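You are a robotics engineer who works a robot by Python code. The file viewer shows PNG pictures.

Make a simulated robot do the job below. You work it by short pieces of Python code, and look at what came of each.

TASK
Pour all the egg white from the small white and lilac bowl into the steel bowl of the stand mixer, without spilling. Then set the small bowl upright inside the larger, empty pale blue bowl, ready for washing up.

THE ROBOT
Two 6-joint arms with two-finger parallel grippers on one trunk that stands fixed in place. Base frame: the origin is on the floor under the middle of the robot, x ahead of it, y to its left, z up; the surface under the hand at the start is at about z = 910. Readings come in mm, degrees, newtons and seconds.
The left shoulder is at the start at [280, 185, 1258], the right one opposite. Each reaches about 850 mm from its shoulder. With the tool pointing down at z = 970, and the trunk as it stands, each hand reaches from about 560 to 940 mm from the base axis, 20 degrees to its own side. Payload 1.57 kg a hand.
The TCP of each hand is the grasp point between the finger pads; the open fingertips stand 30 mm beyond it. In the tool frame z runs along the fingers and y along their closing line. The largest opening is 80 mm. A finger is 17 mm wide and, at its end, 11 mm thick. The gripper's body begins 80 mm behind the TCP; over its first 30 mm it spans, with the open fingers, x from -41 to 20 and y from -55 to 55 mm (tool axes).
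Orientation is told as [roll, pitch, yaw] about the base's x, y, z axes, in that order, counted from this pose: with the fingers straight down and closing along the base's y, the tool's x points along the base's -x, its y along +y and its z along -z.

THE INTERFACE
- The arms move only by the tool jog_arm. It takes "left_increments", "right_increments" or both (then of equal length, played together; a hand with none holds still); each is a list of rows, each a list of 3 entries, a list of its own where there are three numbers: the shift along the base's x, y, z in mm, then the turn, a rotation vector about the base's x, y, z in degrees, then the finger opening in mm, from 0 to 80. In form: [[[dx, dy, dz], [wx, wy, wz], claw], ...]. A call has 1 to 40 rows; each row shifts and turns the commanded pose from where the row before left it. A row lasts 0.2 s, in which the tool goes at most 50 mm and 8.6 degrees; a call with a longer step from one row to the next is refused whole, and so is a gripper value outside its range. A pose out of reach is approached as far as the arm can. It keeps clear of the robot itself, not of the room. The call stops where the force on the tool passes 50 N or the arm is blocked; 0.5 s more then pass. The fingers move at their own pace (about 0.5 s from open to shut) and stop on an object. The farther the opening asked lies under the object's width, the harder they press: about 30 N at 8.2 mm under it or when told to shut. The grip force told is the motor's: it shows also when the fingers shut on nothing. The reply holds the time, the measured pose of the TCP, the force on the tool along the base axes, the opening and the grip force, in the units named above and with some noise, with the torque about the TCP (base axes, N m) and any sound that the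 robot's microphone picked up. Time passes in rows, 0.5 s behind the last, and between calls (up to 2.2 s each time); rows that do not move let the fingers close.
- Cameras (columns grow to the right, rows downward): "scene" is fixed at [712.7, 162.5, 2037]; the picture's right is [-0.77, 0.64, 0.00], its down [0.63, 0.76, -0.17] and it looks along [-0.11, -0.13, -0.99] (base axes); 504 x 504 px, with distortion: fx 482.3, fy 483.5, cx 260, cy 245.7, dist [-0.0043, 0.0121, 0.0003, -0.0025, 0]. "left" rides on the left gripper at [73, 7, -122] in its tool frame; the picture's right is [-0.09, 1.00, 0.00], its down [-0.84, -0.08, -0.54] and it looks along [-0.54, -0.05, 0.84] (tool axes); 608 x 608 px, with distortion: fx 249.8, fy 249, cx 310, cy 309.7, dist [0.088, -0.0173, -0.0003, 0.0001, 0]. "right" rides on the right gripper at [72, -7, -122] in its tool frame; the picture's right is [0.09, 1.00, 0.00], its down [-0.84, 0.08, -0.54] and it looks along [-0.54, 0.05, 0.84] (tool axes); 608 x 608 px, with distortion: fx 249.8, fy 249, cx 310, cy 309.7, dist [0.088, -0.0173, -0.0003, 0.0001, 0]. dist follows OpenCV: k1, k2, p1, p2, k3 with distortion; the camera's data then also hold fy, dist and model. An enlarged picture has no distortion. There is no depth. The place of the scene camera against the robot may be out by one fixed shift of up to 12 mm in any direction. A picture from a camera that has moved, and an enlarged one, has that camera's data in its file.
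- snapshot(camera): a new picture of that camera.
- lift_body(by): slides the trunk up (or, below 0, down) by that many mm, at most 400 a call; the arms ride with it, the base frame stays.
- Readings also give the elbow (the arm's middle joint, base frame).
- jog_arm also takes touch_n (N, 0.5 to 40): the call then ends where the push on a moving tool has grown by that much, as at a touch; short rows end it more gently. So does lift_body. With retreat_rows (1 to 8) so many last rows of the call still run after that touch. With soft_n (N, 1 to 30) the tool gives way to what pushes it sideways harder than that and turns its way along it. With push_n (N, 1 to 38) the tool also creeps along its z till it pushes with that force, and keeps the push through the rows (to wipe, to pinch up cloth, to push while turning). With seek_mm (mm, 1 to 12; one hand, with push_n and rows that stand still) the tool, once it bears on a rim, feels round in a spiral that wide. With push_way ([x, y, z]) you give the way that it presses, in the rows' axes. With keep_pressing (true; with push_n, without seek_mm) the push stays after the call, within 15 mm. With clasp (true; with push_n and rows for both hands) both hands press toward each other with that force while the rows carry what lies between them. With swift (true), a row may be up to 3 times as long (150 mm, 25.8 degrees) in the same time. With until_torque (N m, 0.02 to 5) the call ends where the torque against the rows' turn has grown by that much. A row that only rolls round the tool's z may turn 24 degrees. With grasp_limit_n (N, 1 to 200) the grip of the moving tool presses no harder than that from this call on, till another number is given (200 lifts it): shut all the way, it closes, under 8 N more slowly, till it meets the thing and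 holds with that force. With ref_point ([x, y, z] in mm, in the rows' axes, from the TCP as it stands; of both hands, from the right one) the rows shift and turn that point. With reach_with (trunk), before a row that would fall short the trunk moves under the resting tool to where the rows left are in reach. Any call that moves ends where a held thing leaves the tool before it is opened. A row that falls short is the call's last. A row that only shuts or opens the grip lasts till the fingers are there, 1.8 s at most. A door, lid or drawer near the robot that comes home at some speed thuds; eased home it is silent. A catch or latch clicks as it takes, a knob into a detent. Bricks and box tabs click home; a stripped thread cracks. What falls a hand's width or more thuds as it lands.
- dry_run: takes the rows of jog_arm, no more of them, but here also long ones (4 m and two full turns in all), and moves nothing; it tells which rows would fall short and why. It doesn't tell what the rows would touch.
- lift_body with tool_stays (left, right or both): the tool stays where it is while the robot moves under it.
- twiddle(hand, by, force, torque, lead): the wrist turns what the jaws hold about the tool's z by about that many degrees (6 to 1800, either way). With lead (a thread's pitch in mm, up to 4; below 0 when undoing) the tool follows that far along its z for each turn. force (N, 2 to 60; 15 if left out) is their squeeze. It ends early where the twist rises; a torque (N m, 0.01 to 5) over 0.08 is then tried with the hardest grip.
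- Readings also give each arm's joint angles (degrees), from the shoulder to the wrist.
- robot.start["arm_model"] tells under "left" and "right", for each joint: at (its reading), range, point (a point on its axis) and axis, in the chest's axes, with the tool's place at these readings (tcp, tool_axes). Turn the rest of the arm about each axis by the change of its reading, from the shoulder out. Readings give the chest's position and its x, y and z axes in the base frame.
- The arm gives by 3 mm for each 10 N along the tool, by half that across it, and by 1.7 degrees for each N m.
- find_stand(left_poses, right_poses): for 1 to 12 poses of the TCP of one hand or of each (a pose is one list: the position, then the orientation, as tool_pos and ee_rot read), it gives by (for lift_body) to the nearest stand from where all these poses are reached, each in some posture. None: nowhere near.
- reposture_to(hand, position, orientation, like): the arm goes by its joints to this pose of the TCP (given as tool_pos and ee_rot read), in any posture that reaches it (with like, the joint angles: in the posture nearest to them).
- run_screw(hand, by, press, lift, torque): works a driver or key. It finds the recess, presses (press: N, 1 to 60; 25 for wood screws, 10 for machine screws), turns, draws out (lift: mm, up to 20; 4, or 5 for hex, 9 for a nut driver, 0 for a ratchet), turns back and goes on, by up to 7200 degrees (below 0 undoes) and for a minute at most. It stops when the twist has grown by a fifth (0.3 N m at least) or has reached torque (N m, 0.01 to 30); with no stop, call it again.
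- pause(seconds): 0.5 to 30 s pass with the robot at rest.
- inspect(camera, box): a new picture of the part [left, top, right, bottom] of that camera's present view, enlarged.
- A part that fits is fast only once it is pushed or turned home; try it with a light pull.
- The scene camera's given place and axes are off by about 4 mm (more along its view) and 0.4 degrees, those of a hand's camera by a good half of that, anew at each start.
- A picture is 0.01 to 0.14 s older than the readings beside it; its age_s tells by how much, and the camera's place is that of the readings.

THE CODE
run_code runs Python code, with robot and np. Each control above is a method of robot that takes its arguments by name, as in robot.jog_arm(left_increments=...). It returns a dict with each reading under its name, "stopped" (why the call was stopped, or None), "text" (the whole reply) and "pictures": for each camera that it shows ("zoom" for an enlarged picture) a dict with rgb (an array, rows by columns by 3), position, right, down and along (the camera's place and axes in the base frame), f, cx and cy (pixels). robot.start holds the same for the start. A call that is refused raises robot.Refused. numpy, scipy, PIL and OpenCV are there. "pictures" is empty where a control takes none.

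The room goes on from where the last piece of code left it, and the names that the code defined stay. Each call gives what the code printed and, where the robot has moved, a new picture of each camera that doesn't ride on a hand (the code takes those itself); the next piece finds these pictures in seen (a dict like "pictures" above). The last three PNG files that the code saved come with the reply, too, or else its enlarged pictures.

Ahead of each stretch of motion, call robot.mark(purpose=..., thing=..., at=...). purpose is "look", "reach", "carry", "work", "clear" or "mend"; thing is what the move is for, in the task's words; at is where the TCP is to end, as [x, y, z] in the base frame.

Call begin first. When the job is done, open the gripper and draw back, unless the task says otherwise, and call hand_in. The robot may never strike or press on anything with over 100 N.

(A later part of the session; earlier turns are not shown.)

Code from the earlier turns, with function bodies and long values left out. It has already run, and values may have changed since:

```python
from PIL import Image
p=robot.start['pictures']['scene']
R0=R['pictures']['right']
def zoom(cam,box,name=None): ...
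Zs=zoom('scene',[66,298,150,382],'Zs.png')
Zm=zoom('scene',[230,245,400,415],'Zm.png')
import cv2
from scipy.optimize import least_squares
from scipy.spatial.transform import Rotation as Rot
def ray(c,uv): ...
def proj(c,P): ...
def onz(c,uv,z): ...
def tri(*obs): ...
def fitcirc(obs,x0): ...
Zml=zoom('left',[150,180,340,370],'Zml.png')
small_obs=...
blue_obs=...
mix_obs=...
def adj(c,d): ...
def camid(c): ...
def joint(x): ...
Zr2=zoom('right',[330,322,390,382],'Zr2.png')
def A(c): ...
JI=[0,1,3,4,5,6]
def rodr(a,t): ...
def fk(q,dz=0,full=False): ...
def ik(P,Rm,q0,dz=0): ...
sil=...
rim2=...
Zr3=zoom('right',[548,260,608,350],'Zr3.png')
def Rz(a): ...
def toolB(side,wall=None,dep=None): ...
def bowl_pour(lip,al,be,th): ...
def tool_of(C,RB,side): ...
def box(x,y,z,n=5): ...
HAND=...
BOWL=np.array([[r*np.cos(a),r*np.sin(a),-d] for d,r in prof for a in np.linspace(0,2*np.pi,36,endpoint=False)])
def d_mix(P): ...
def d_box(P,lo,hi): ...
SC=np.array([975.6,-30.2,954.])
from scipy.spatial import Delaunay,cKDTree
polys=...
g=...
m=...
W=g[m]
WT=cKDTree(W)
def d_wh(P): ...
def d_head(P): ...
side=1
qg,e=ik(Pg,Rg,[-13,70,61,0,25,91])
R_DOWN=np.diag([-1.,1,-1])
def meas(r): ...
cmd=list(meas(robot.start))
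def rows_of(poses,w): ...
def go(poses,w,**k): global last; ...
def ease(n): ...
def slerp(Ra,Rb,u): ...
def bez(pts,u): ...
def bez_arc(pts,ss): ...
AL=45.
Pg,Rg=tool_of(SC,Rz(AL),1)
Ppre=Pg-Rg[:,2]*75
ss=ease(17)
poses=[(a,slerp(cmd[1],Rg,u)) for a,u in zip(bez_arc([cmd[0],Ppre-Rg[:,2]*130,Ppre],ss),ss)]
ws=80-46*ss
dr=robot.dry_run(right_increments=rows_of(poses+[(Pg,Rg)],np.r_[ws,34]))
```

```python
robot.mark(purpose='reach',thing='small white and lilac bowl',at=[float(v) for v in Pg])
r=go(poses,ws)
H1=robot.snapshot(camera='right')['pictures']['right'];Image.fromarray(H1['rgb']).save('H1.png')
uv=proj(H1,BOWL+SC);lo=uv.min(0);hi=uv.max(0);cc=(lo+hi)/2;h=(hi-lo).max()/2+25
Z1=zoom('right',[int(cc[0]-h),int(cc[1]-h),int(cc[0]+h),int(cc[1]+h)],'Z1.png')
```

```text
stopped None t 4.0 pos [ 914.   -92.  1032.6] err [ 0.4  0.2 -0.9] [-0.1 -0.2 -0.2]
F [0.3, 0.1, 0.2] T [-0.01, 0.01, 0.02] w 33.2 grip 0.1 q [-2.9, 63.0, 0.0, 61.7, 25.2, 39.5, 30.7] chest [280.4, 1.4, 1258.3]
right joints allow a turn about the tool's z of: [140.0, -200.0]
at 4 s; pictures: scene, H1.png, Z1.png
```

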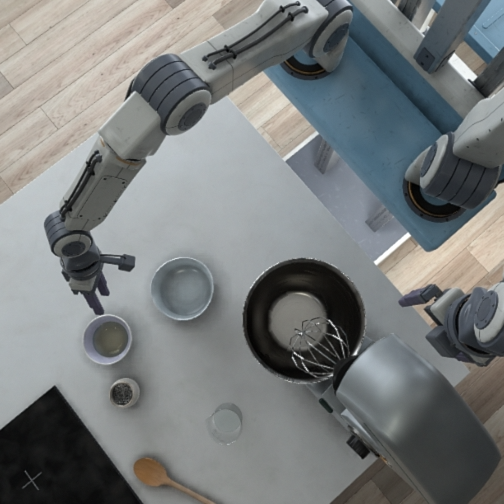

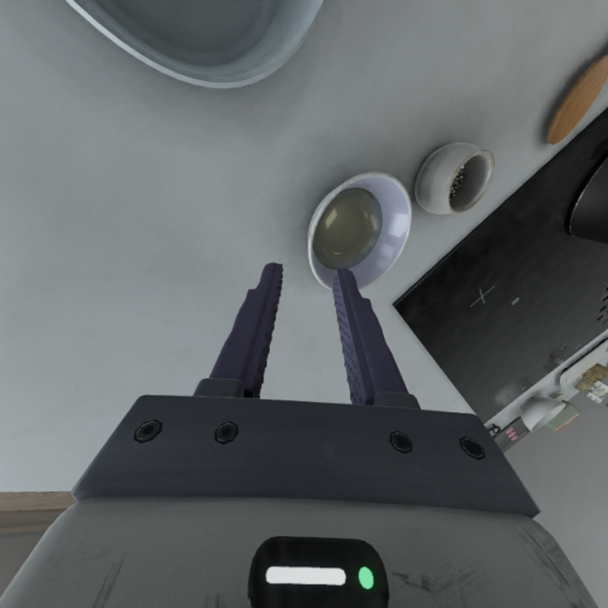

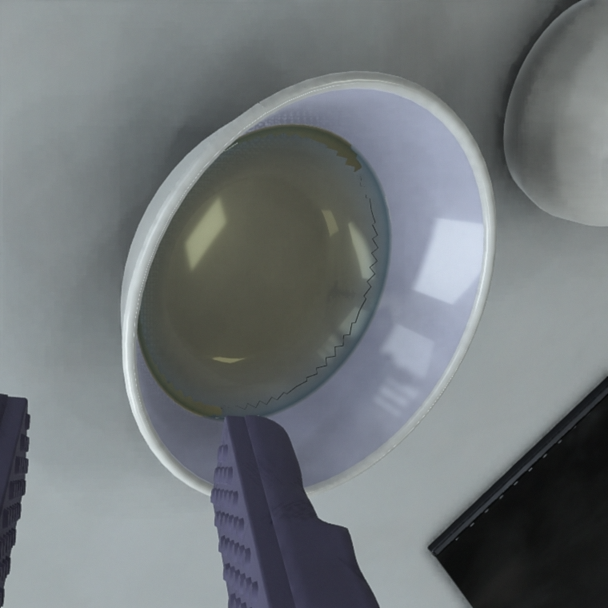

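```python
rimZ1=[(350,71),(300,83),(250,110),(410,82),(460,122),(488,175),(496,230),(485,300),(450,380),(400,443),(340,483),(190,488),(150,450),(128,400),(121,345)]
liqZ1=[(290,124),(340,139),(375,180),(391,240),(378,305),(340,368),(290,405),(200,414),(160,380),(140,340)]
print(fitcirc([(Z1,rimZ1),(A(Zr2),rim2),(A(Zs),small_obs[0][1])],[975,-30,954,54]))
print(fitcirc([(Z1,rimZ1),(Zr2,rim2)],[975,-30,954,54]))
print(fitcirc([(Z1,liqZ1),(A(Zs),[(160,250),(270,140),(373,245),(262,357),(190,177),(190,325),(342,322),(345,170)]),(A(Zr2),[(134,300),(160,353),(255,387),(340,365),(400,305),(408,275)])],[975,-30,934,39]))
print('hob corner',tri((Z1,(428,547)),(A(p),(55,386)),(A(R0),(345,382))))
Z1b=zoom('right',[60,0,330,270],'Z1b.png')
# finger pads and expected rim drawn into the picture
P,Rt=meas(r);w=r['right_width']/2
Zf=zoom('right',[240,220,380,360])
im=Zf['rgb'].copy()
for sy in(-1,1):
    for x_ in(-8.5,8.5):
        for z_ in (30,10,-10):
            u=proj(Zf,P+Rt@[x_,sy*w,z_])[0];cv2.circle(im,tuple(int(v) for v in u),2,(255,0,0),-1)
Image.fromarray(im).save('Zf.png')
```

```text
(array([974.3, -29.5, 954.6,  54.1]), array([ 2.5,  2.3,  2.1,  2. ,  1.1,  0.8,  0.5, -0.6, -1.5, -1.6, -2.8,
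       -1.5, -0.8, -0.2,  0.6,  1.2,  0.7, -0.6, -0.9, -2.2, -2. , -1.3,
       -1.8,  0.5,  2. ,  1.7,  1.5,  1. , -0.3, -1.2,  0.3,  0.3, -1.2,
       -0.9,  0.5]))
(array([969.3, -31.1, 961.3,  52.8]), array([ 1.9,  1.8,  1.6,  1.2,  0.3, -0.1, -0.5, -1.7, -2.5, -2.6, -3.6,
       -1.9, -1.2, -0.5,  0.3,  1.7,  1. , -0.7, -1.2, -2.3, -1.8, -0.5,
       -0.5,  2.1,  3.8,  3.2,  2.5]))
(array([974.6, -29.2, 929.2,  39.6]), array([ 2.5,  1.7,  0.5,  0.4, -0.8, -1.5, -2.6, -1.9, -1.8, -0.4,  1.2,
        0.1, -1.4, -0. ,  1. ,  0.1, -0.7, -0.6,  1.6,  2.3,  2. ,  0.2,
       -0.9, -1. ]))
hob corner (array([1139.03811927,  -32.02821368,  905.16206992]), [2.2, 1.2, 3.3])
at 4 s; pictures: Z1b.png, Zf.png
```

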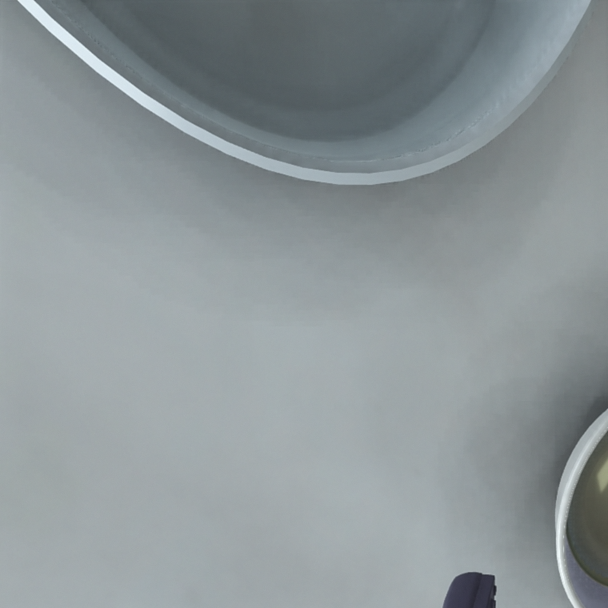

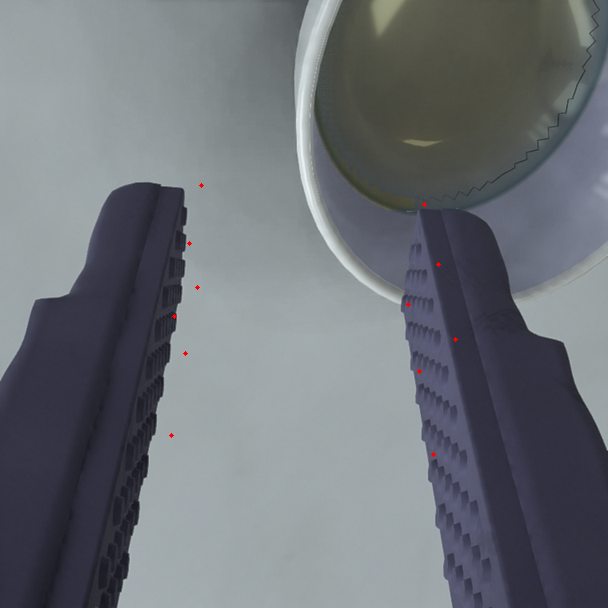

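```python
def adjc(c,d):
    M=np.stack([c['right'],c['down'],c['along']],1)
    return adj(c,np.r_[M@d[:3],M@d[3:]])
P1,R1=meas(r)
sm=[(Z1,rimZ1),(Zr2,rim2),small_obs[0]]
bl=blue_obs[:2]+[(Z1b,[(20,3),(100,75),(200,141),(300,179),(360,185),(450,165),(520,115),(590,5)])]
lq=[(Z1,liqZ1),(Zs,[(160,250),(270,140),(373,245),(262,357),(190,177),(190,325),(342,322),(345,170)]),(Zr2,[(134,300),(160,353),(255,387),(340,365),(400,305),(408,275)])]
def joint2(x):
    D=x[:18].reshape(3,6); r_=[]
    B=lambda c:adjc(c,D[camid(c)])
    for i,obs in enumerate((sm,bl,mix_obs,lq)):
        cx=x[18+4*i:22+4*i]
        for c,uv in obs: r_+=list((np.linalg.norm(onz(B(c),uv,cx[2])[:,:2]-cx[:2],axis=1)-cx[3])/(1.5 if i==2 else 0.8))
    r_+=list((onz(B(p),(197,60),x[34])-onz(B(R0),(165,54),x[34]))[0,:2]/3)+[(x[34]-910)/4]
    h=onz(B(Z1),(428,547),x[35])
    r_+=list((onz(B(p),(55,386),x[35])-h)[0,:2]/3)+list((onz(B(R0),(345,382),x[35])-h)[0,:2]/5)
    mid=proj(B(Zf),[P1+R1@[7,-17.5,30],P1+R1@[7,17.5,30]]).mean(0)
    r_+=list((mid-[301.5,198.5])/[2,10])
    r_+=list(D[0]/[7,7,8,.3,.3,.3])+list(D[1]/[2,2,2,.2,.2,.2])+list(D[2]/[2,2,2,.2,.2,.2])
    return np.array(r_)
s2=least_squares(joint2,np.r_[np.zeros(18),975,-30,954,54,779,-9,973,69,628,206,1106,118,975,-30,930,39,910,912],loss='soft_l1')
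D2=s2.x[:18].reshape(3,6);print(D2.round(2));print(s2.x[18:34].reshape(4,4).round(1),s2.x[34:]);print(s2.fun.round(1))
def B(c): return adjc(c,D2[camid(c)])
print('whisk tip',tri((B(Zm),(217,260)),(B(Zr3),(403,232)),(B(Zml),(339,378))))
cx=s2.x[18:22]
print([(dz,round(float(np.min(np.linalg.norm(onz(B(Zr2),sil,cx[2]-dz)[:,:2]-cx[:2],axis=1))),1)) for dz in range(5,56,5)])
```

```text
[[ 6.06  0.72  9.33  0.01  0.21 -0.37]
 [ 0.04  0.45  0.04 -0.04  0.02  0.  ]
 [ 1.25  0.8   0.85  0.25  0.16 -0.1 ]]
[[ 972.7  -27.3  955.9   53.7]
 [ 777.4   -7.3  973.9   68.6]
 [ 626.4  207.3 1107.5  117.4]
 [ 972.5  -27.1  931.3   39.3]] [909.44427762 908.51869392]
[ 0.5  0.2 -0.   0.1 -0.3  0.1  0.5 -0.  -0.   0.4 -0.8 -0.   0.   0.
  0.3  0.3  0.3 -0.3  0.4 -0.6 -0.3  0.2 -1.3  0.1  0.8 -0.2 -0.1  0.
 -0.   0.   0.3 -0.4 -0.2 -0.1 -0.3  1.2  0.4  0.   1.   1.6  1.6  0.
  1.2 -1.  -1.1 -2.9 -0.4 -0.6 -0.2 -2.4 -2.9 -0.2  0.4  1.   1.2  0.9
  0.2 -0.7 -2.2  0.5 -0.1 -0.4  0.1 -0.7 -0.6 -0.3 -0.   0.6  0.4  0.1
  0.6 -0.5  0.4 -0.1 -0.4 -0.  -0.1  0.5 -0.3  0.4  0.4 -0.1 -0.7  0.4
  0.1  0.2 -0.7 -0.4 -1.1 -0.4  0.4  0.1 -0.3  0.2  0.4 -0.6  0.3  0.2
  0.6  0.6  0.3 -0.7 -0.3  0.4 -0.   1.3 -0.1 -0.1  0.2  0.1 -0.6 -0.2
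  0.4  0.9  0.1  1.2  0.   0.7 -1.2  0.   0.2  0.  -0.2  0.1  0.   0.6
  0.4  0.4  1.2  0.8 -0.5]
whisk tip (array([ 645.89555585,  223.05008835, 1136.01053337]), [0.9, 0.8, 1.4])
[(5, 51.3), (10, 49.4), (15, 47.2), (20, 45.1), (25, 42.8), (30, 40.4), (35, 37.4), (40, 33.8), (45, 29.9), (50, 25.8), (55, 21.5)]
at 4 s; pictures: none, as the robot has not moved
```

```python
SC=np.array([972.8,-27.2,956.]);DEP=21.
BC=np.array([777.4,-7.3,974.]);MC=np.array([626.4,207.3]);MZ=1108.
Pg,Rg=tool_of(SC,Rz(AL),1)
ss=ease(7)
r=go([(cmd[0]+(Pg-cmd[0])*u,Rg) for u in ss],34-10*ss)
F0=np.array(r['right_contact_force']);T0=np.array(r['right_ft_torque'])
H2=robot.snapshot(camera='right')['pictures']['right'];Image.fromarray(H2['rgb']).save('H2.png')
Z2=zoom('right',[250,160,510,420],'Z2.png')
```

```text
stopped None t 5.8 pos [933.  -67.  966.1] err [-0.2 -0.2  1.9] [ 0.   0.1 -0.2]
F [0.1, 0.9, -1.1] T [0.01, 0.0, -0.04] w 24.6 grip 0.1 q [-5.3, 76.5, 0.0, 46.8, 23.5, 40.2, 34.6] chest [280.4, 1.4, 1258.3]
right joints allow a turn about the tool's z of: [130.0, -200.0]
at 6 s; pictures: scene, H2.png, Z2.png
```

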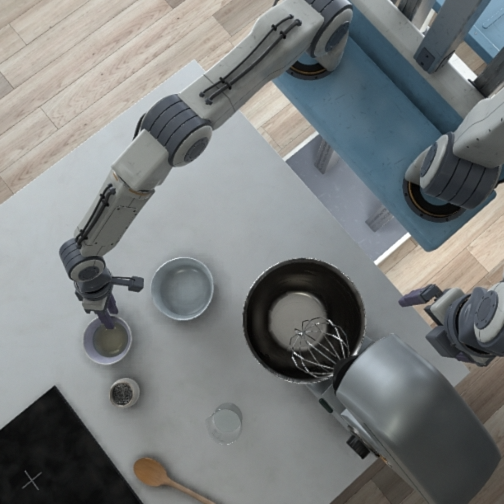

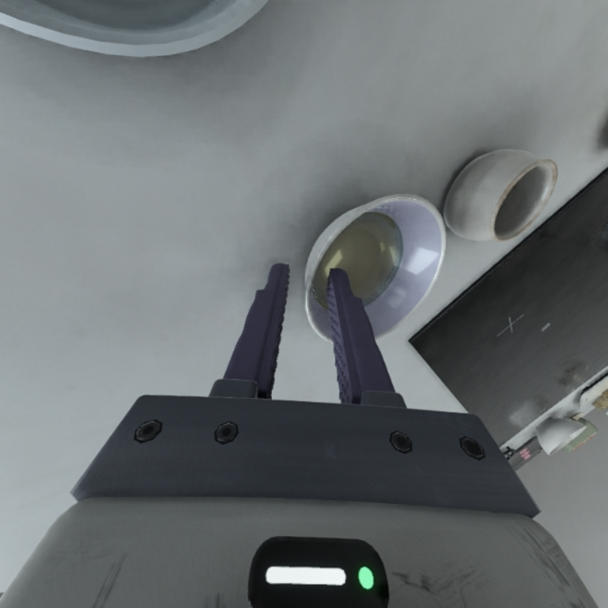

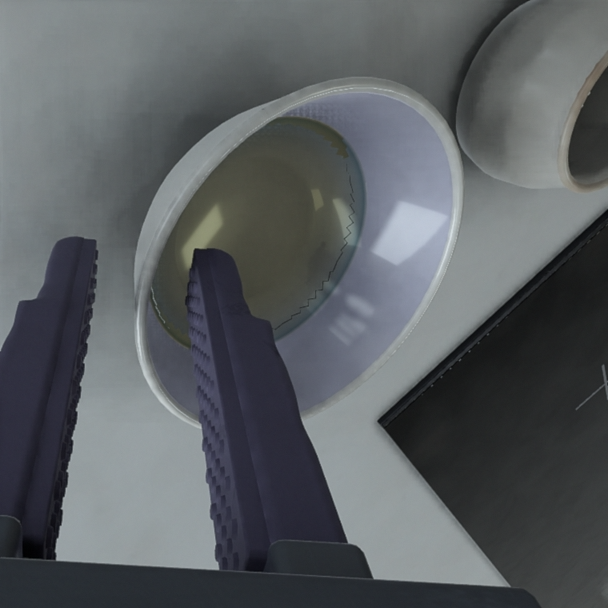

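```python
r=go([(Pg,Rg)]*4,[14,6,0,0])
def ring(C,RB,rad=53.7,dz=0,n=72):
    a=np.linspace(0,2*np.pi,n,endpoint=False);return C+np.stack([rad*np.cos(a),rad*np.sin(a),dz+0*a],1)@RB.T
def draw(c,Ps,name):
    im=c['rgb'].copy()
    for u in proj(adjc(c,D2[2]) if c['position'][2]<2000 else B(c),Ps): cv2.circle(im,(int(round(u[0])),int(round(u[1]))),1,(255,0,0),-1)
    Image.fromarray(im).save(name)
Z3=zoom('right',[250,160,510,420]);draw(Z3,ring(SC,np.eye(3)),'Z3.png');draw(Z2,ring(SC,np.eye(3)),'Z2.png')
rg=r
```

```text
stopped None t 7.4 pos [932.9 -66.  964.1] err [-0.3  0.8 -0.1] [-0.2 -0.1 -0.2]
F [0.7, -0.6, 0.9] T [-0.05, -0.06, -0.03] w 3.4 grip 29.8 q [-5.4, 76.4, 0.0, 47.1, 23.4, 39.9, 34.8] chest [280.4, 1.4, 1258.3]
right joints allow a turn about the tool's z of: [130.0, -200.0]
at 8 s; pictures: scene, Z3.png, Z2.png
```

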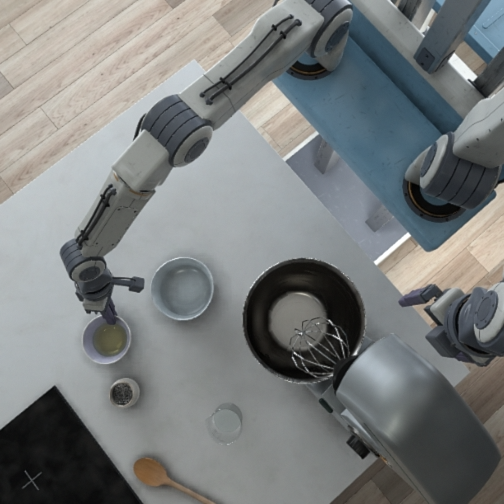

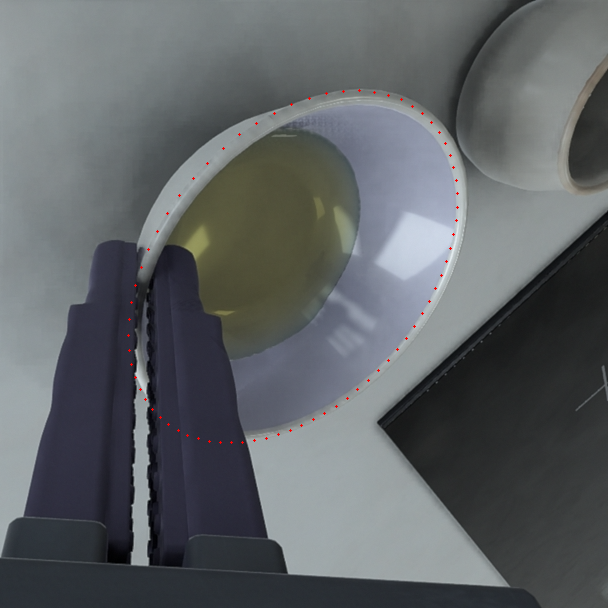

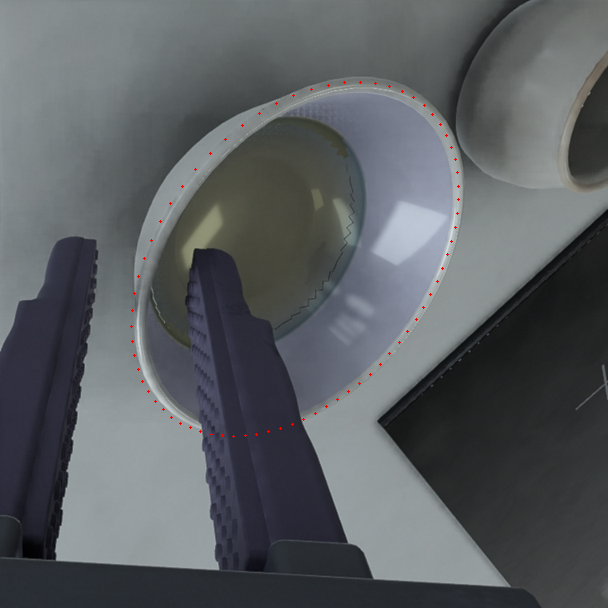

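```python
BE=-75.
best=[]
for x_ in range(570,640,5):
    for y_ in range(130,185,5):
        lip=np.array([x_,y_,1140.]);cl=[];mg=[]
        for th in (15,30,45,60,75,90,105,115):
            C,RB=bowl_pour(lip,AL,BE,th);P,Rt=tool_of(C,RB,1);Bp=BOWL@RB.T+C
            cl.append([d_wh(Bp),d_mix(HAND@Rt.T+P),d_mix(Bp) if th>20 else 99])
        cl=np.min(cl,0);d=np.array([np.cos(np.radians(AL+BE)),np.sin(np.radians(AL+BE))])
        mg=min(114-np.linalg.norm(lip[:2]+d*k-MC) for k in(-20,0,20))
        if cl[0]>=10: best.append((round(mg,1),x_,y_,cl.round()))
print(sorted(best,key=lambda a:-a[0])[:8])
C,RB=bowl_pour([590,155,1150],AL,BE,15)
robot.mark(purpose='carry',thing='small bowl of egg white to the steel bowl of the stand mixer',at=[float(v) for v in tool_of(C,RB,1)[0]])
r=go([(Pg+np.array([-4,0,55])*u,Rg) for u in ease(7)],0)
Z4=zoom('right',[250,160,510,420]);draw(Z4,ring(SC+[-4,0,55],np.eye(3)),'Z4.png')
```

```text
[(np.float64(49.5), 595, 155, array([10., 28., 18.])), (np.float64(46.1), 600, 150, array([12., 27., 19.])), (np.float64(45.6), 590, 155, array([12., 29., 15.])), (np.float64(45.2), 595, 150, array([14., 29., 17.])), (np.float64(44.4), 585, 160, array([11., 27., 14.])), (np.float64(42.4), 590, 150, array([17., 30., 14.])), (np.float64(41.7), 610, 145, array([10., 26., 23.])), (np.float64(41.6), 585, 155, array([15., 31., 13.]))]
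stopped None t 9.5 pos [ 930.3  -66.4 1019.1] err [ 1.1  0.4 -0.1] [ 0.1 -0.  -0.2]
F [-0.2, -0.9, -2.0] T [-0.08, 0.05, 0.03] w 2.9 grip 30.2 q [-5.2, 68.6, 0.0, 52.6, 22.8, 42.2, 35.7] chest [280.5, 1.4, 1258.3]
right joints allow a turn about the tool's z of: [130.0, -200.0]
at 10 s; pictures: scene, Z4.png
```

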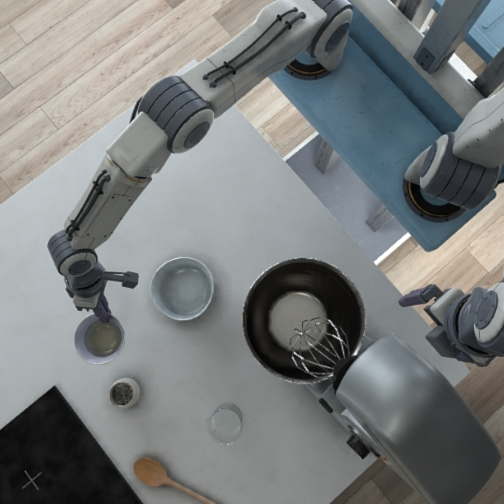

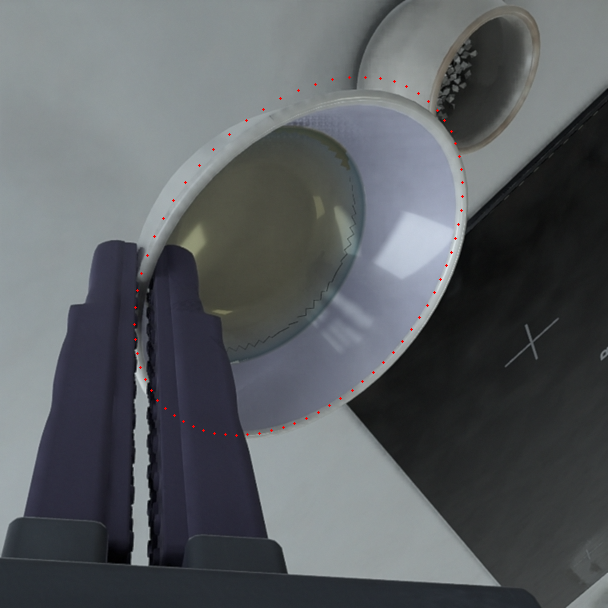

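```python
def toolcam(c):
    q=dict(c);q['position']=np.array([72,-7,-122.])
    M=np.array([[0.0921,0.9958,0],[-0.8363,0.0775,-0.5425],[-0.5403,0.05,0.840]]).T
    U,_,V=np.linalg.svd(M);M=U@V
    q['right'],q['down'],q['along']=M.T
    return adjc(q,D2[2])
def inhand(c,uv):
    c=toolcam(c);rs=ray(c,uv);t,Rt=toolB(1)
    o=t+Rt@c['position'];rs=rs@Rt.T
    def f(x):
        n=Rot.from_rotvec(np.radians([x[3],x[4],0])).as_matrix()[:,2]
        X=o+rs*(((x[:3]-o)@n)/(rs@n))[:,None]
        return np.r_[np.linalg.norm(X-x[:3],axis=1)-53.7,x/[10,10,10,12,12]]
    q=least_squares(f,np.zeros(5));return q.x.round(1),q.fun.round(1)
print(inhand(Z4,[(358,89),(310,98),(275,112),(410,98),(445,127),(463,170),(467,215),(455,275),(420,338),(370,390),(310,424),(255,436),(140,390)]))
print(inhand(Z2,[(355,77),(310,86),(275,101),(405,85),(442,116),(460,160),(464,195),(452,262),(418,326),(370,380),(310,418),(190,424),(150,388),(135,330)]))
LIP=np.array([596,152,1146.])
C1,RB1=bowl_pour(LIP,AL,BE,12)
Cs=SC+[-4,0,55]
ss=ease(22)
Cp=bez_arc([Cs,Cs+[-50,0,130],C1+[130,-130,40],C1],ss)
carry=[];q=np.array(last['right_joint angles'])[JI]
for Cc,u in zip(Cp,ss):
    v=np.clip((u-0.5)/0.5,0,1)
    RB=bowl_pour(LIP,AL,BE,12*v**1.5)[1];P,Rt=tool_of(Cc,RB,1);carry.append((P,Rt));q,e=ik(P,Rt,q)
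    H=HAND@Rt.T+P;Bp=BOWL@RB.T+Cc
    print(Cc.round(),q.round(),np.round([d_mix(H),d_mix(Bp),d_wh(Bp),d_head(H),H[:,0].min()]))
print(robot.dry_run(right_increments=rows_of(carry+[tool_of(*bowl_pour(LIP,AL,BE,th),1) for th in range(20,111,10)],0))['text'])
```

```text
(array([-1.4, -2.4,  0.8,  0.5, -4.9]), array([ 0.3, -0.4, -0.6,  0.8,  0.5, -0.4, -0.7, -0.2,  0.2,  0.7,  0.1,
       -0.9,  0.6, -0.1, -0.2,  0.1,  0. , -0.4]))
(array([-0.1,  0.1,  0.4, -0.8, -1.1]), array([ 0.1, -0.1, -0.1,  0.3,  0.1, -0.4, -0.2,  0.3, -0. ,  0.2, -0.3,
       -0. ,  0.3, -0.2, -0. ,  0. ,  0. , -0.1, -0.1]))
[ 968.  -27. 1014.] [-5. 68. 53. 23. 42. 35.] [195. 242. 356. 338. 785.]
[ 964.  -27. 1022.] [-5. 66. 55. 23. 42. 35.] [193. 239. 350. 335. 782.]
[ 957.  -26. 1035.] [-5. 63. 59. 23. 41. 35.] [189. 233. 340. 330. 775.]
[ 946.  -25. 1051.] [-6. 59. 64. 24. 40. 35.] [184. 223. 326. 321. 764.]
[ 931.  -21. 1068.] [-6. 55. 70. 24. 39. 34.] [178. 209. 308. 310. 749.]
[ 911.  -16. 1086.] [-7. 50. 76. 25. 37. 34.] [171. 190. 286. 297. 729.]
[ 888.   -9. 1103.] [-8. 45. 83. 25. 35. 34.] [164. 168. 261. 283. 706.]
[ 8.610e+02 -1.000e+00  1.119e+03] [-9. 39. 90. 26. 33. 35.] [158. 142. 234. 268. 679.]
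[ 831.   10. 1133.] [-11.  34.  97.  26.  31.  36.] [154. 115. 205. 254. 649.]
[ 800.   22. 1144.] [-14.  29. 104.  26.  29.  38.] [132.  90. 176. 242. 618.]
[ 769.   36. 1154.] [-17.  24. 110.  25.  27.  41.] [106.  65. 147. 228. 586.]
[ 737.   51. 1161.] [-20.  20. 115.  24.  26.  45.] [ 82.  40. 119. 213. 557.]
[ 706.   67. 1166.] [-24.  16. 119.  24.  25.  49.] [ 64.  19.  93. 198. 530.]
[ 676.   84. 1169.] [-28.  14. 122.  23.  24.  54.] [ 52.  15.  69. 183. 505.]
[ 649.  101. 1170.] [-32.  12. 125.  23.  24.  58.] [ 46.  14.  49. 168. 483.]
[ 624.  117. 1169.] [-36.  10. 127.  23.  23.  62.] [ 42.  14.  34. 156. 462.]
[ 602.  133. 1168.] [-39.  10. 128.  24.  23.  65.] [ 39.  19.  25. 148. 444.]
[ 584.  148. 1165.] [-43.  10. 129.  25.  22.  68.] [ 36.  20.  21. 143. 429.]
[ 569.  160. 1162.] [-45.  10. 129.  26.  21.  70.] [ 34.  17.  18. 140. 417.]
[ 559.  170. 1160.] [-47.  10. 129.  27.  21.  71.] [ 32.  12.  18. 133. 409.]
[ 552.  176. 1158.] [-48.  11. 129.  27.  20.  72.] [ 31.   9.  20. 129. 404.]
[ 550.  178. 1157.] [-49.  11. 129.  28.  20.  72.] [ 31.   8.  21. 127. 403.]
every row is in reach
at 10 s; pictures: scene
```

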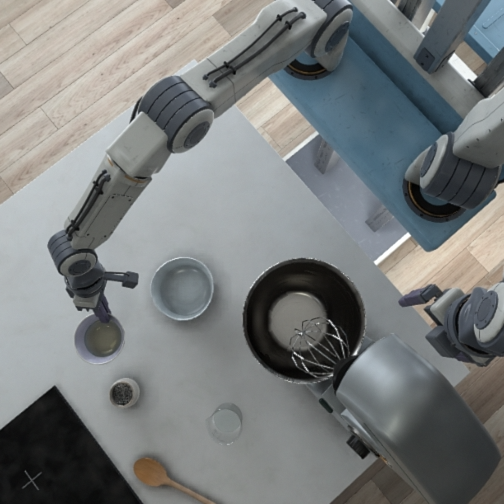

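```python
OFF=np.array([-1.4,-2.4,2.]);ROFF=Rot.from_rotvec(np.radians([0.8,-4,0])).as_matrix()
def tool_of(C,RB,side=1):
    t,Rt=toolB(side);return C+RB@ROFF.T@(t-OFF),RB@ROFF.T@Rt
def bowl_of(P,Rt_):
    t,Rt=toolB(1);RB=Rt_@Rt.T@ROFF;return P-RB@ROFF.T@(t-OFF),RB
Cs,RBs=bowl_of(*cmd)
LIP0=np.array([597,149,1158.])
C1,RB1=bowl_pour(LIP0,AL,BE,12)
ss=ease(25)
Cp=bez_arc([Cs,Cs+[-50,0,140],C1+[110,-135,40],C1],ss)
carry=[];cl=[]
for Cc,u in zip(Cp,ss):
    v=np.clip((u-0.65)/0.35,0,1)
    RB=slerp(RBs,Rz(AL),min(1,u/0.3)) if u<0.65 else bowl_pour(LIP0,AL,BE,12*v**1.5)[1]
    P,Rt=tool_of(Cc,RB);carry.append((P,Rt))
    H=HAND@Rt.T+P;Bp=BOWL@RB.T+Cc;cl.append([d_mix(H),d_mix(Bp),d_wh(Bp)])
print(np.min(cl,0));assert np.min(cl)>15
r=go(carry,0)
H5=robot.snapshot(camera='right')['pictures']['right'];Image.fromarray(H5['rgb']).save('H5.png')
Z5=zoom('scene',[210,215,400,405],'Z5.png')
Z5l=zoom('left',[130,150,350,370],'Z5l.png')
```

```text
[44.18582513 18.01798457 20.04641009]
stopped None t 15.0 pos [ 513.3  138.1 1182.6] err [-0.1  0.3  0.2] [ 0.2 -0.2 -0.1]
F [-0.3, 0.1, -1.7] T [-0.07, 0.09, -0.01] w 2.9 grip 30.6 q [-48.9, 10.7, 0.0, 124.1, 19.4, 28.5, 80.1] chest [280.4, 1.5, 1258.3]
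right joints allow a turn about the tool's z of: [90.0, -250.0]
at 16 s; pictures: scene, H5.png, Z5.png, Z5l.png
```

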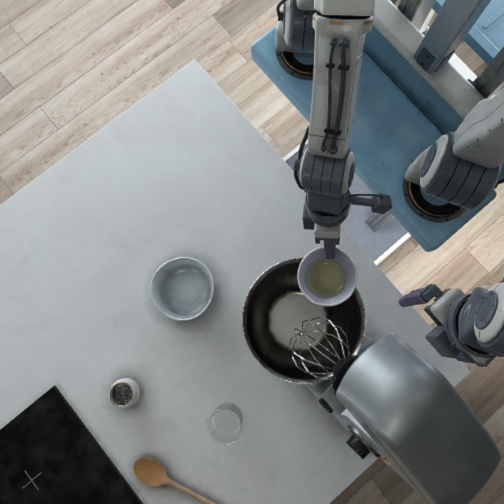

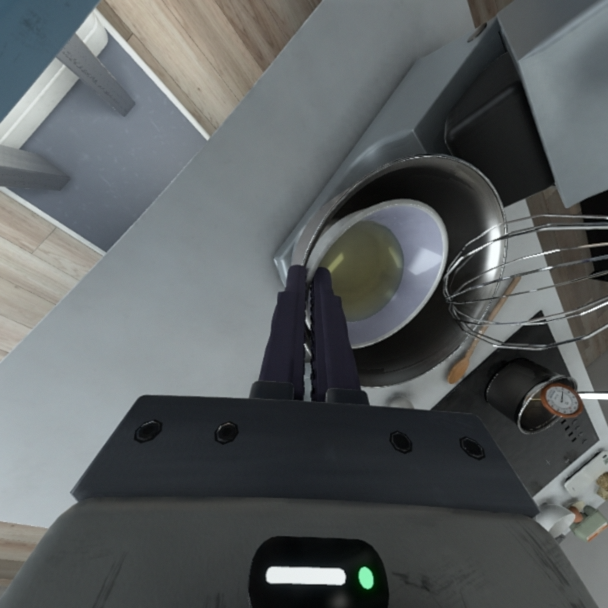

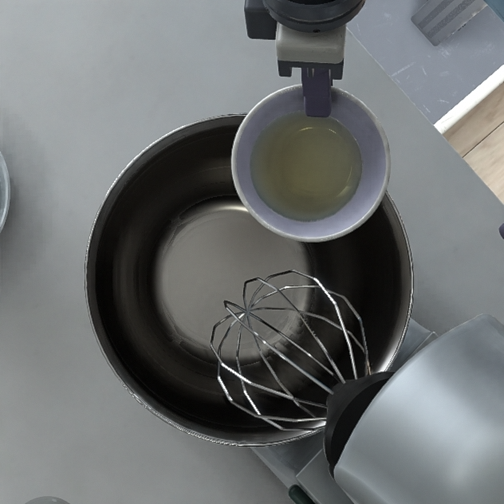

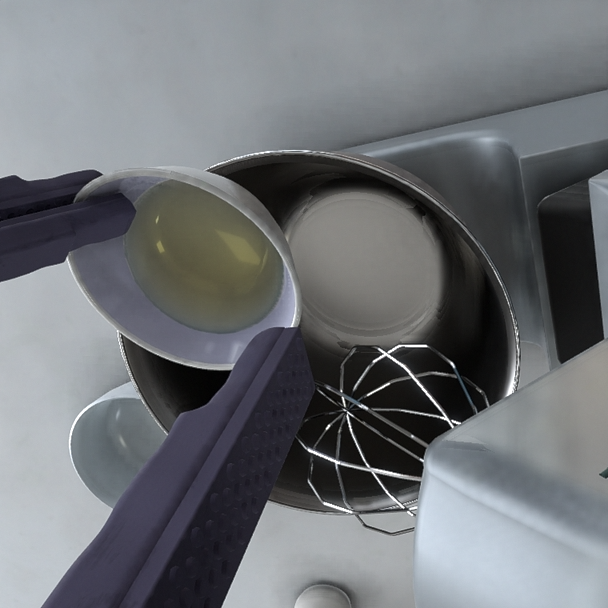

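```python
Cn,RBn=bowl_of(*cmd)
def dr2(c,cam,Ps,name):
    im=c['rgb'].copy()
    for u in proj(adjc(c,D2[cam]),Ps): cv2.circle(im,(int(round(u[0])),int(round(u[1]))),1,(255,0,0),-1)
    Image.fromarray(im).save(name)
Ps=np.vstack([ring(Cn,RBn),ring(np.r_[MC,MZ],np.eye(3),117.4),[LIP0-[0,0,k] for k in range(0,180,8)]])
dr2(Z5,0,Ps,'a.png');dr2(Z5l,1,Ps,'b.png');dr2(H5,2,Ps,'c.png')
def lip_at(th):
    return np.array([np.interp(th,[12,32,70],[597,599,598]),np.interp(th,[12,32,70],[149,153,151]),np.interp(th,[12,34,60,85,115],[1158,1140,1129,1129,1134])])
for th in range(15,116,10):
    C,RB=bowl_pour(lip_at(th),AL,BE,th);P,Rt=tool_of(C,RB);Bp=BOWL@RB.T+C;H=HAND@Rt.T+P
    print(th,np.round([d_mix(H),d_mix(Bp),d_wh(Bp)]))
```

```text
15 [45. 19. 19.]
25 [47. 21. 17.]
35 [50. 23. 14.]
45 [56. 27. 13.]
55 [61. 32. 12.]
65 [67. 37. 11.]
75 [73. 39. 11.]
85 [62. 39. 11.]
95 [50. 40. 12.]
105 [39. 41. 14.]
115 [31. 42. 16.]
at 16 s; pictures: a.png, b.png, c.png
```

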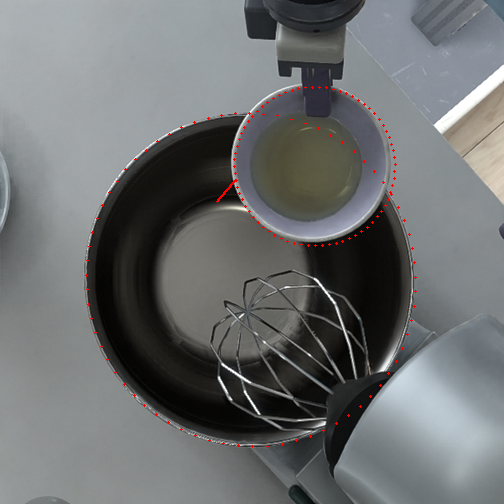

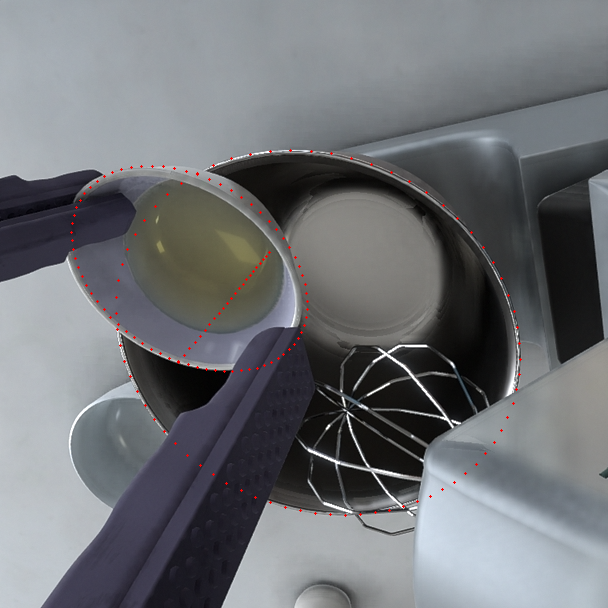

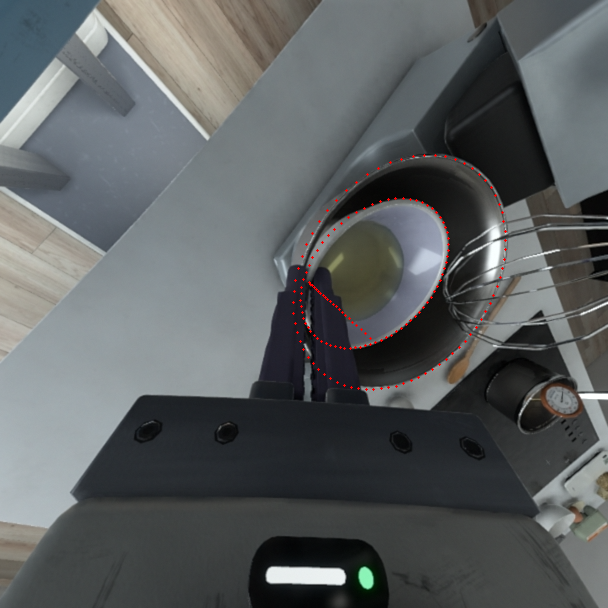

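```python
from scipy.interpolate import PchipInterpolator
LI=PchipInterpolator([12,36,62,88,118],[[597,149,1158],[600,155,1135],[600,154,1119],[600,154,1117],[600,154,1124]])
def lip_at(th): return LI(th)
def pour_pose(th): return tool_of(*bowl_pour(lip_at(th),AL,BE,th))
robot.mark(purpose='work',thing='pour the egg white into the steel bowl of the stand mixer',at=[float(v) for v in pour_pose(105)[0]])
ths=12+np.cumsum([1.5,3,3,3,3,3,2.5]+[2]*16+[1])
print(ths[-1])
r=go([pour_pose(t) for t in ths],0)
def look():
    zoom('right',[220,130,540,450],'a.png');zoom('scene',[210,215,400,405],'b.png');zoom('left',[110,150,330,370],'c.png')
look()
```

```text
64.0
stopped None t 20.8 pos [ 555.4  120.  1186.3] err [ 0.1 -0.3 -0.1] [ 0.   0.2 -0.1]
F [0.2, -0.1, -1.0] T [-0.08, 0.0, 0.0] w 2.9 grip 29.6 q [-21.0, 34.7, 0.0, 107.5, 58.6, 76.0, 41.7] chest [280.5, 1.4, 1258.3]
right joints allow a turn about the tool's z of: [130.0, -210.0]
at 21 s; pictures: scene, a.png, b.png, c.png
```

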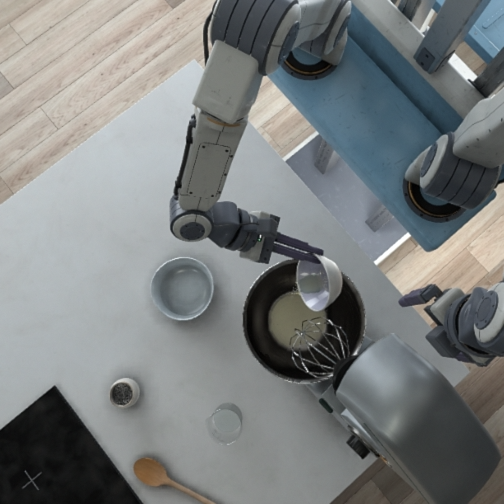

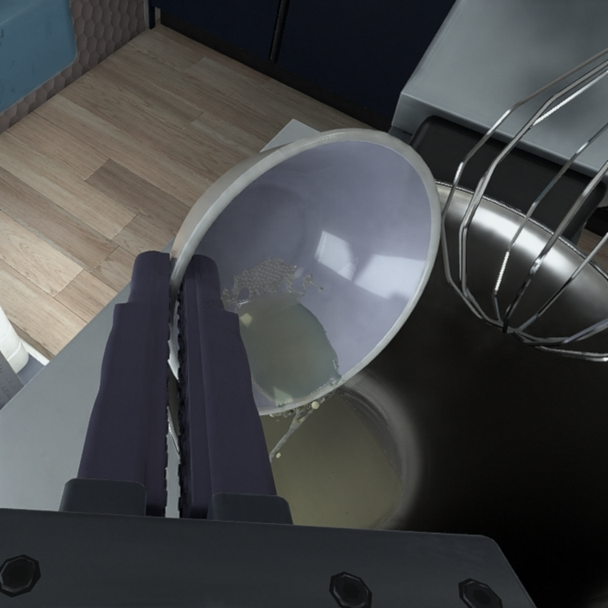

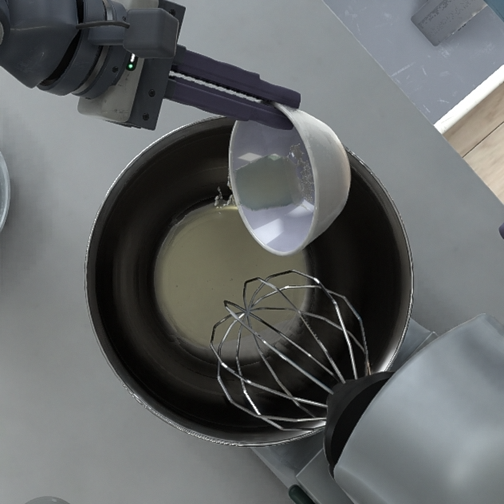

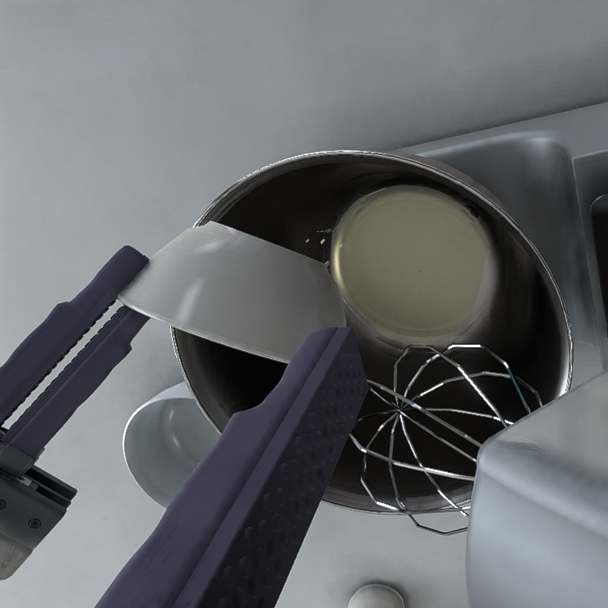

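```python
ths=64+42*ease(13)
cl=[]
for th in ths:
    C,RB=bowl_pour(lip_at(th),AL,BE,th);P,Rt=tool_of(C,RB);Bp=BOWL@RB.T+C;cl.append([d_mix(HAND@Rt.T+P),d_mix(Bp),d_wh(Bp)])
print(np.min(cl,0));assert np.min(cl)>6
r=go([pour_pose(t) for t in ths]+[pour_pose(106)]*14,0)
look()
```

```text
[31.08850993 31.01142854  6.96055567]
stopped None t 29.2 pos [ 599.6   95.6 1184.8] err [0.2 0.7 0.1] [ 0.  -0.1  0.1]
F [0.3, 0.3, -1.2] T [-0.05, -0.01, 0.01] w 2.8 grip 29.9 q [-13.5, 61.1, 0.0, 89.9, 70.3, 111.0, 46.6] chest [280.4, 1.4, 1258.3]
right joints allow a turn about the tool's z of: [120.0, -210.0]
at 30 s; pictures: scene, a.png, b.png, c.png
```

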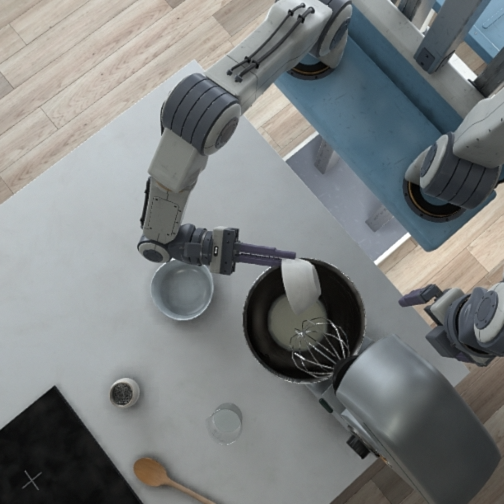

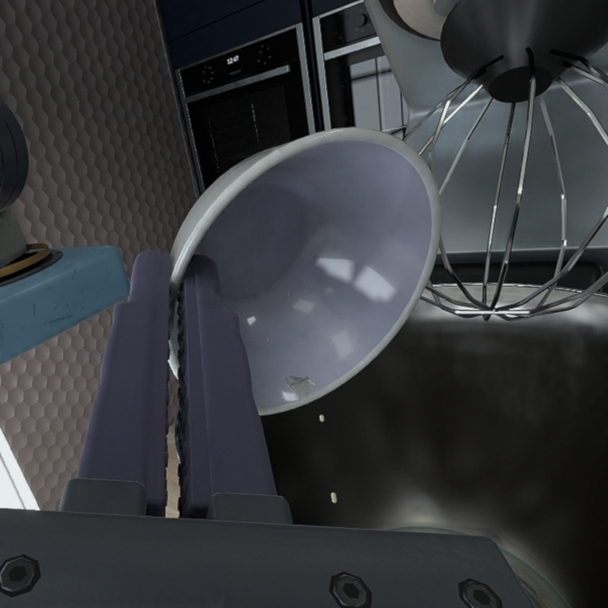

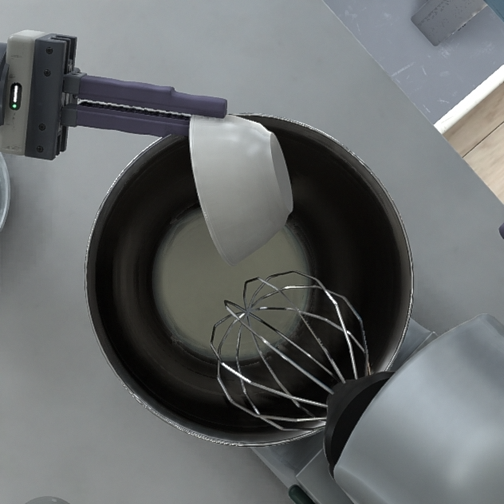

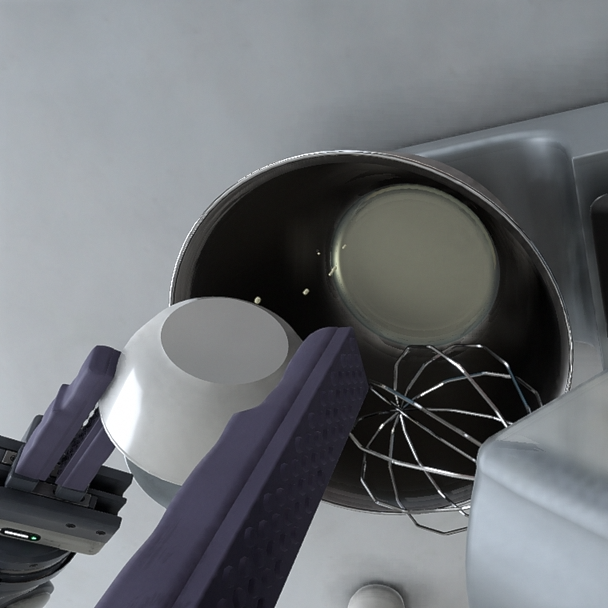

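```python
r=robot.pause(seconds=3);print(r['t'],r['right_contact_force'],r['right_ft_torque'])
look()
Z6=zoom('right',[250,160,510,420],'a.png')
```

```text
33.4 [0.4, 0.1, -1.4] [-0.08, -0.01, -0.01]
at 33 s; pictures: scene, b.png, c.png, a.png
```

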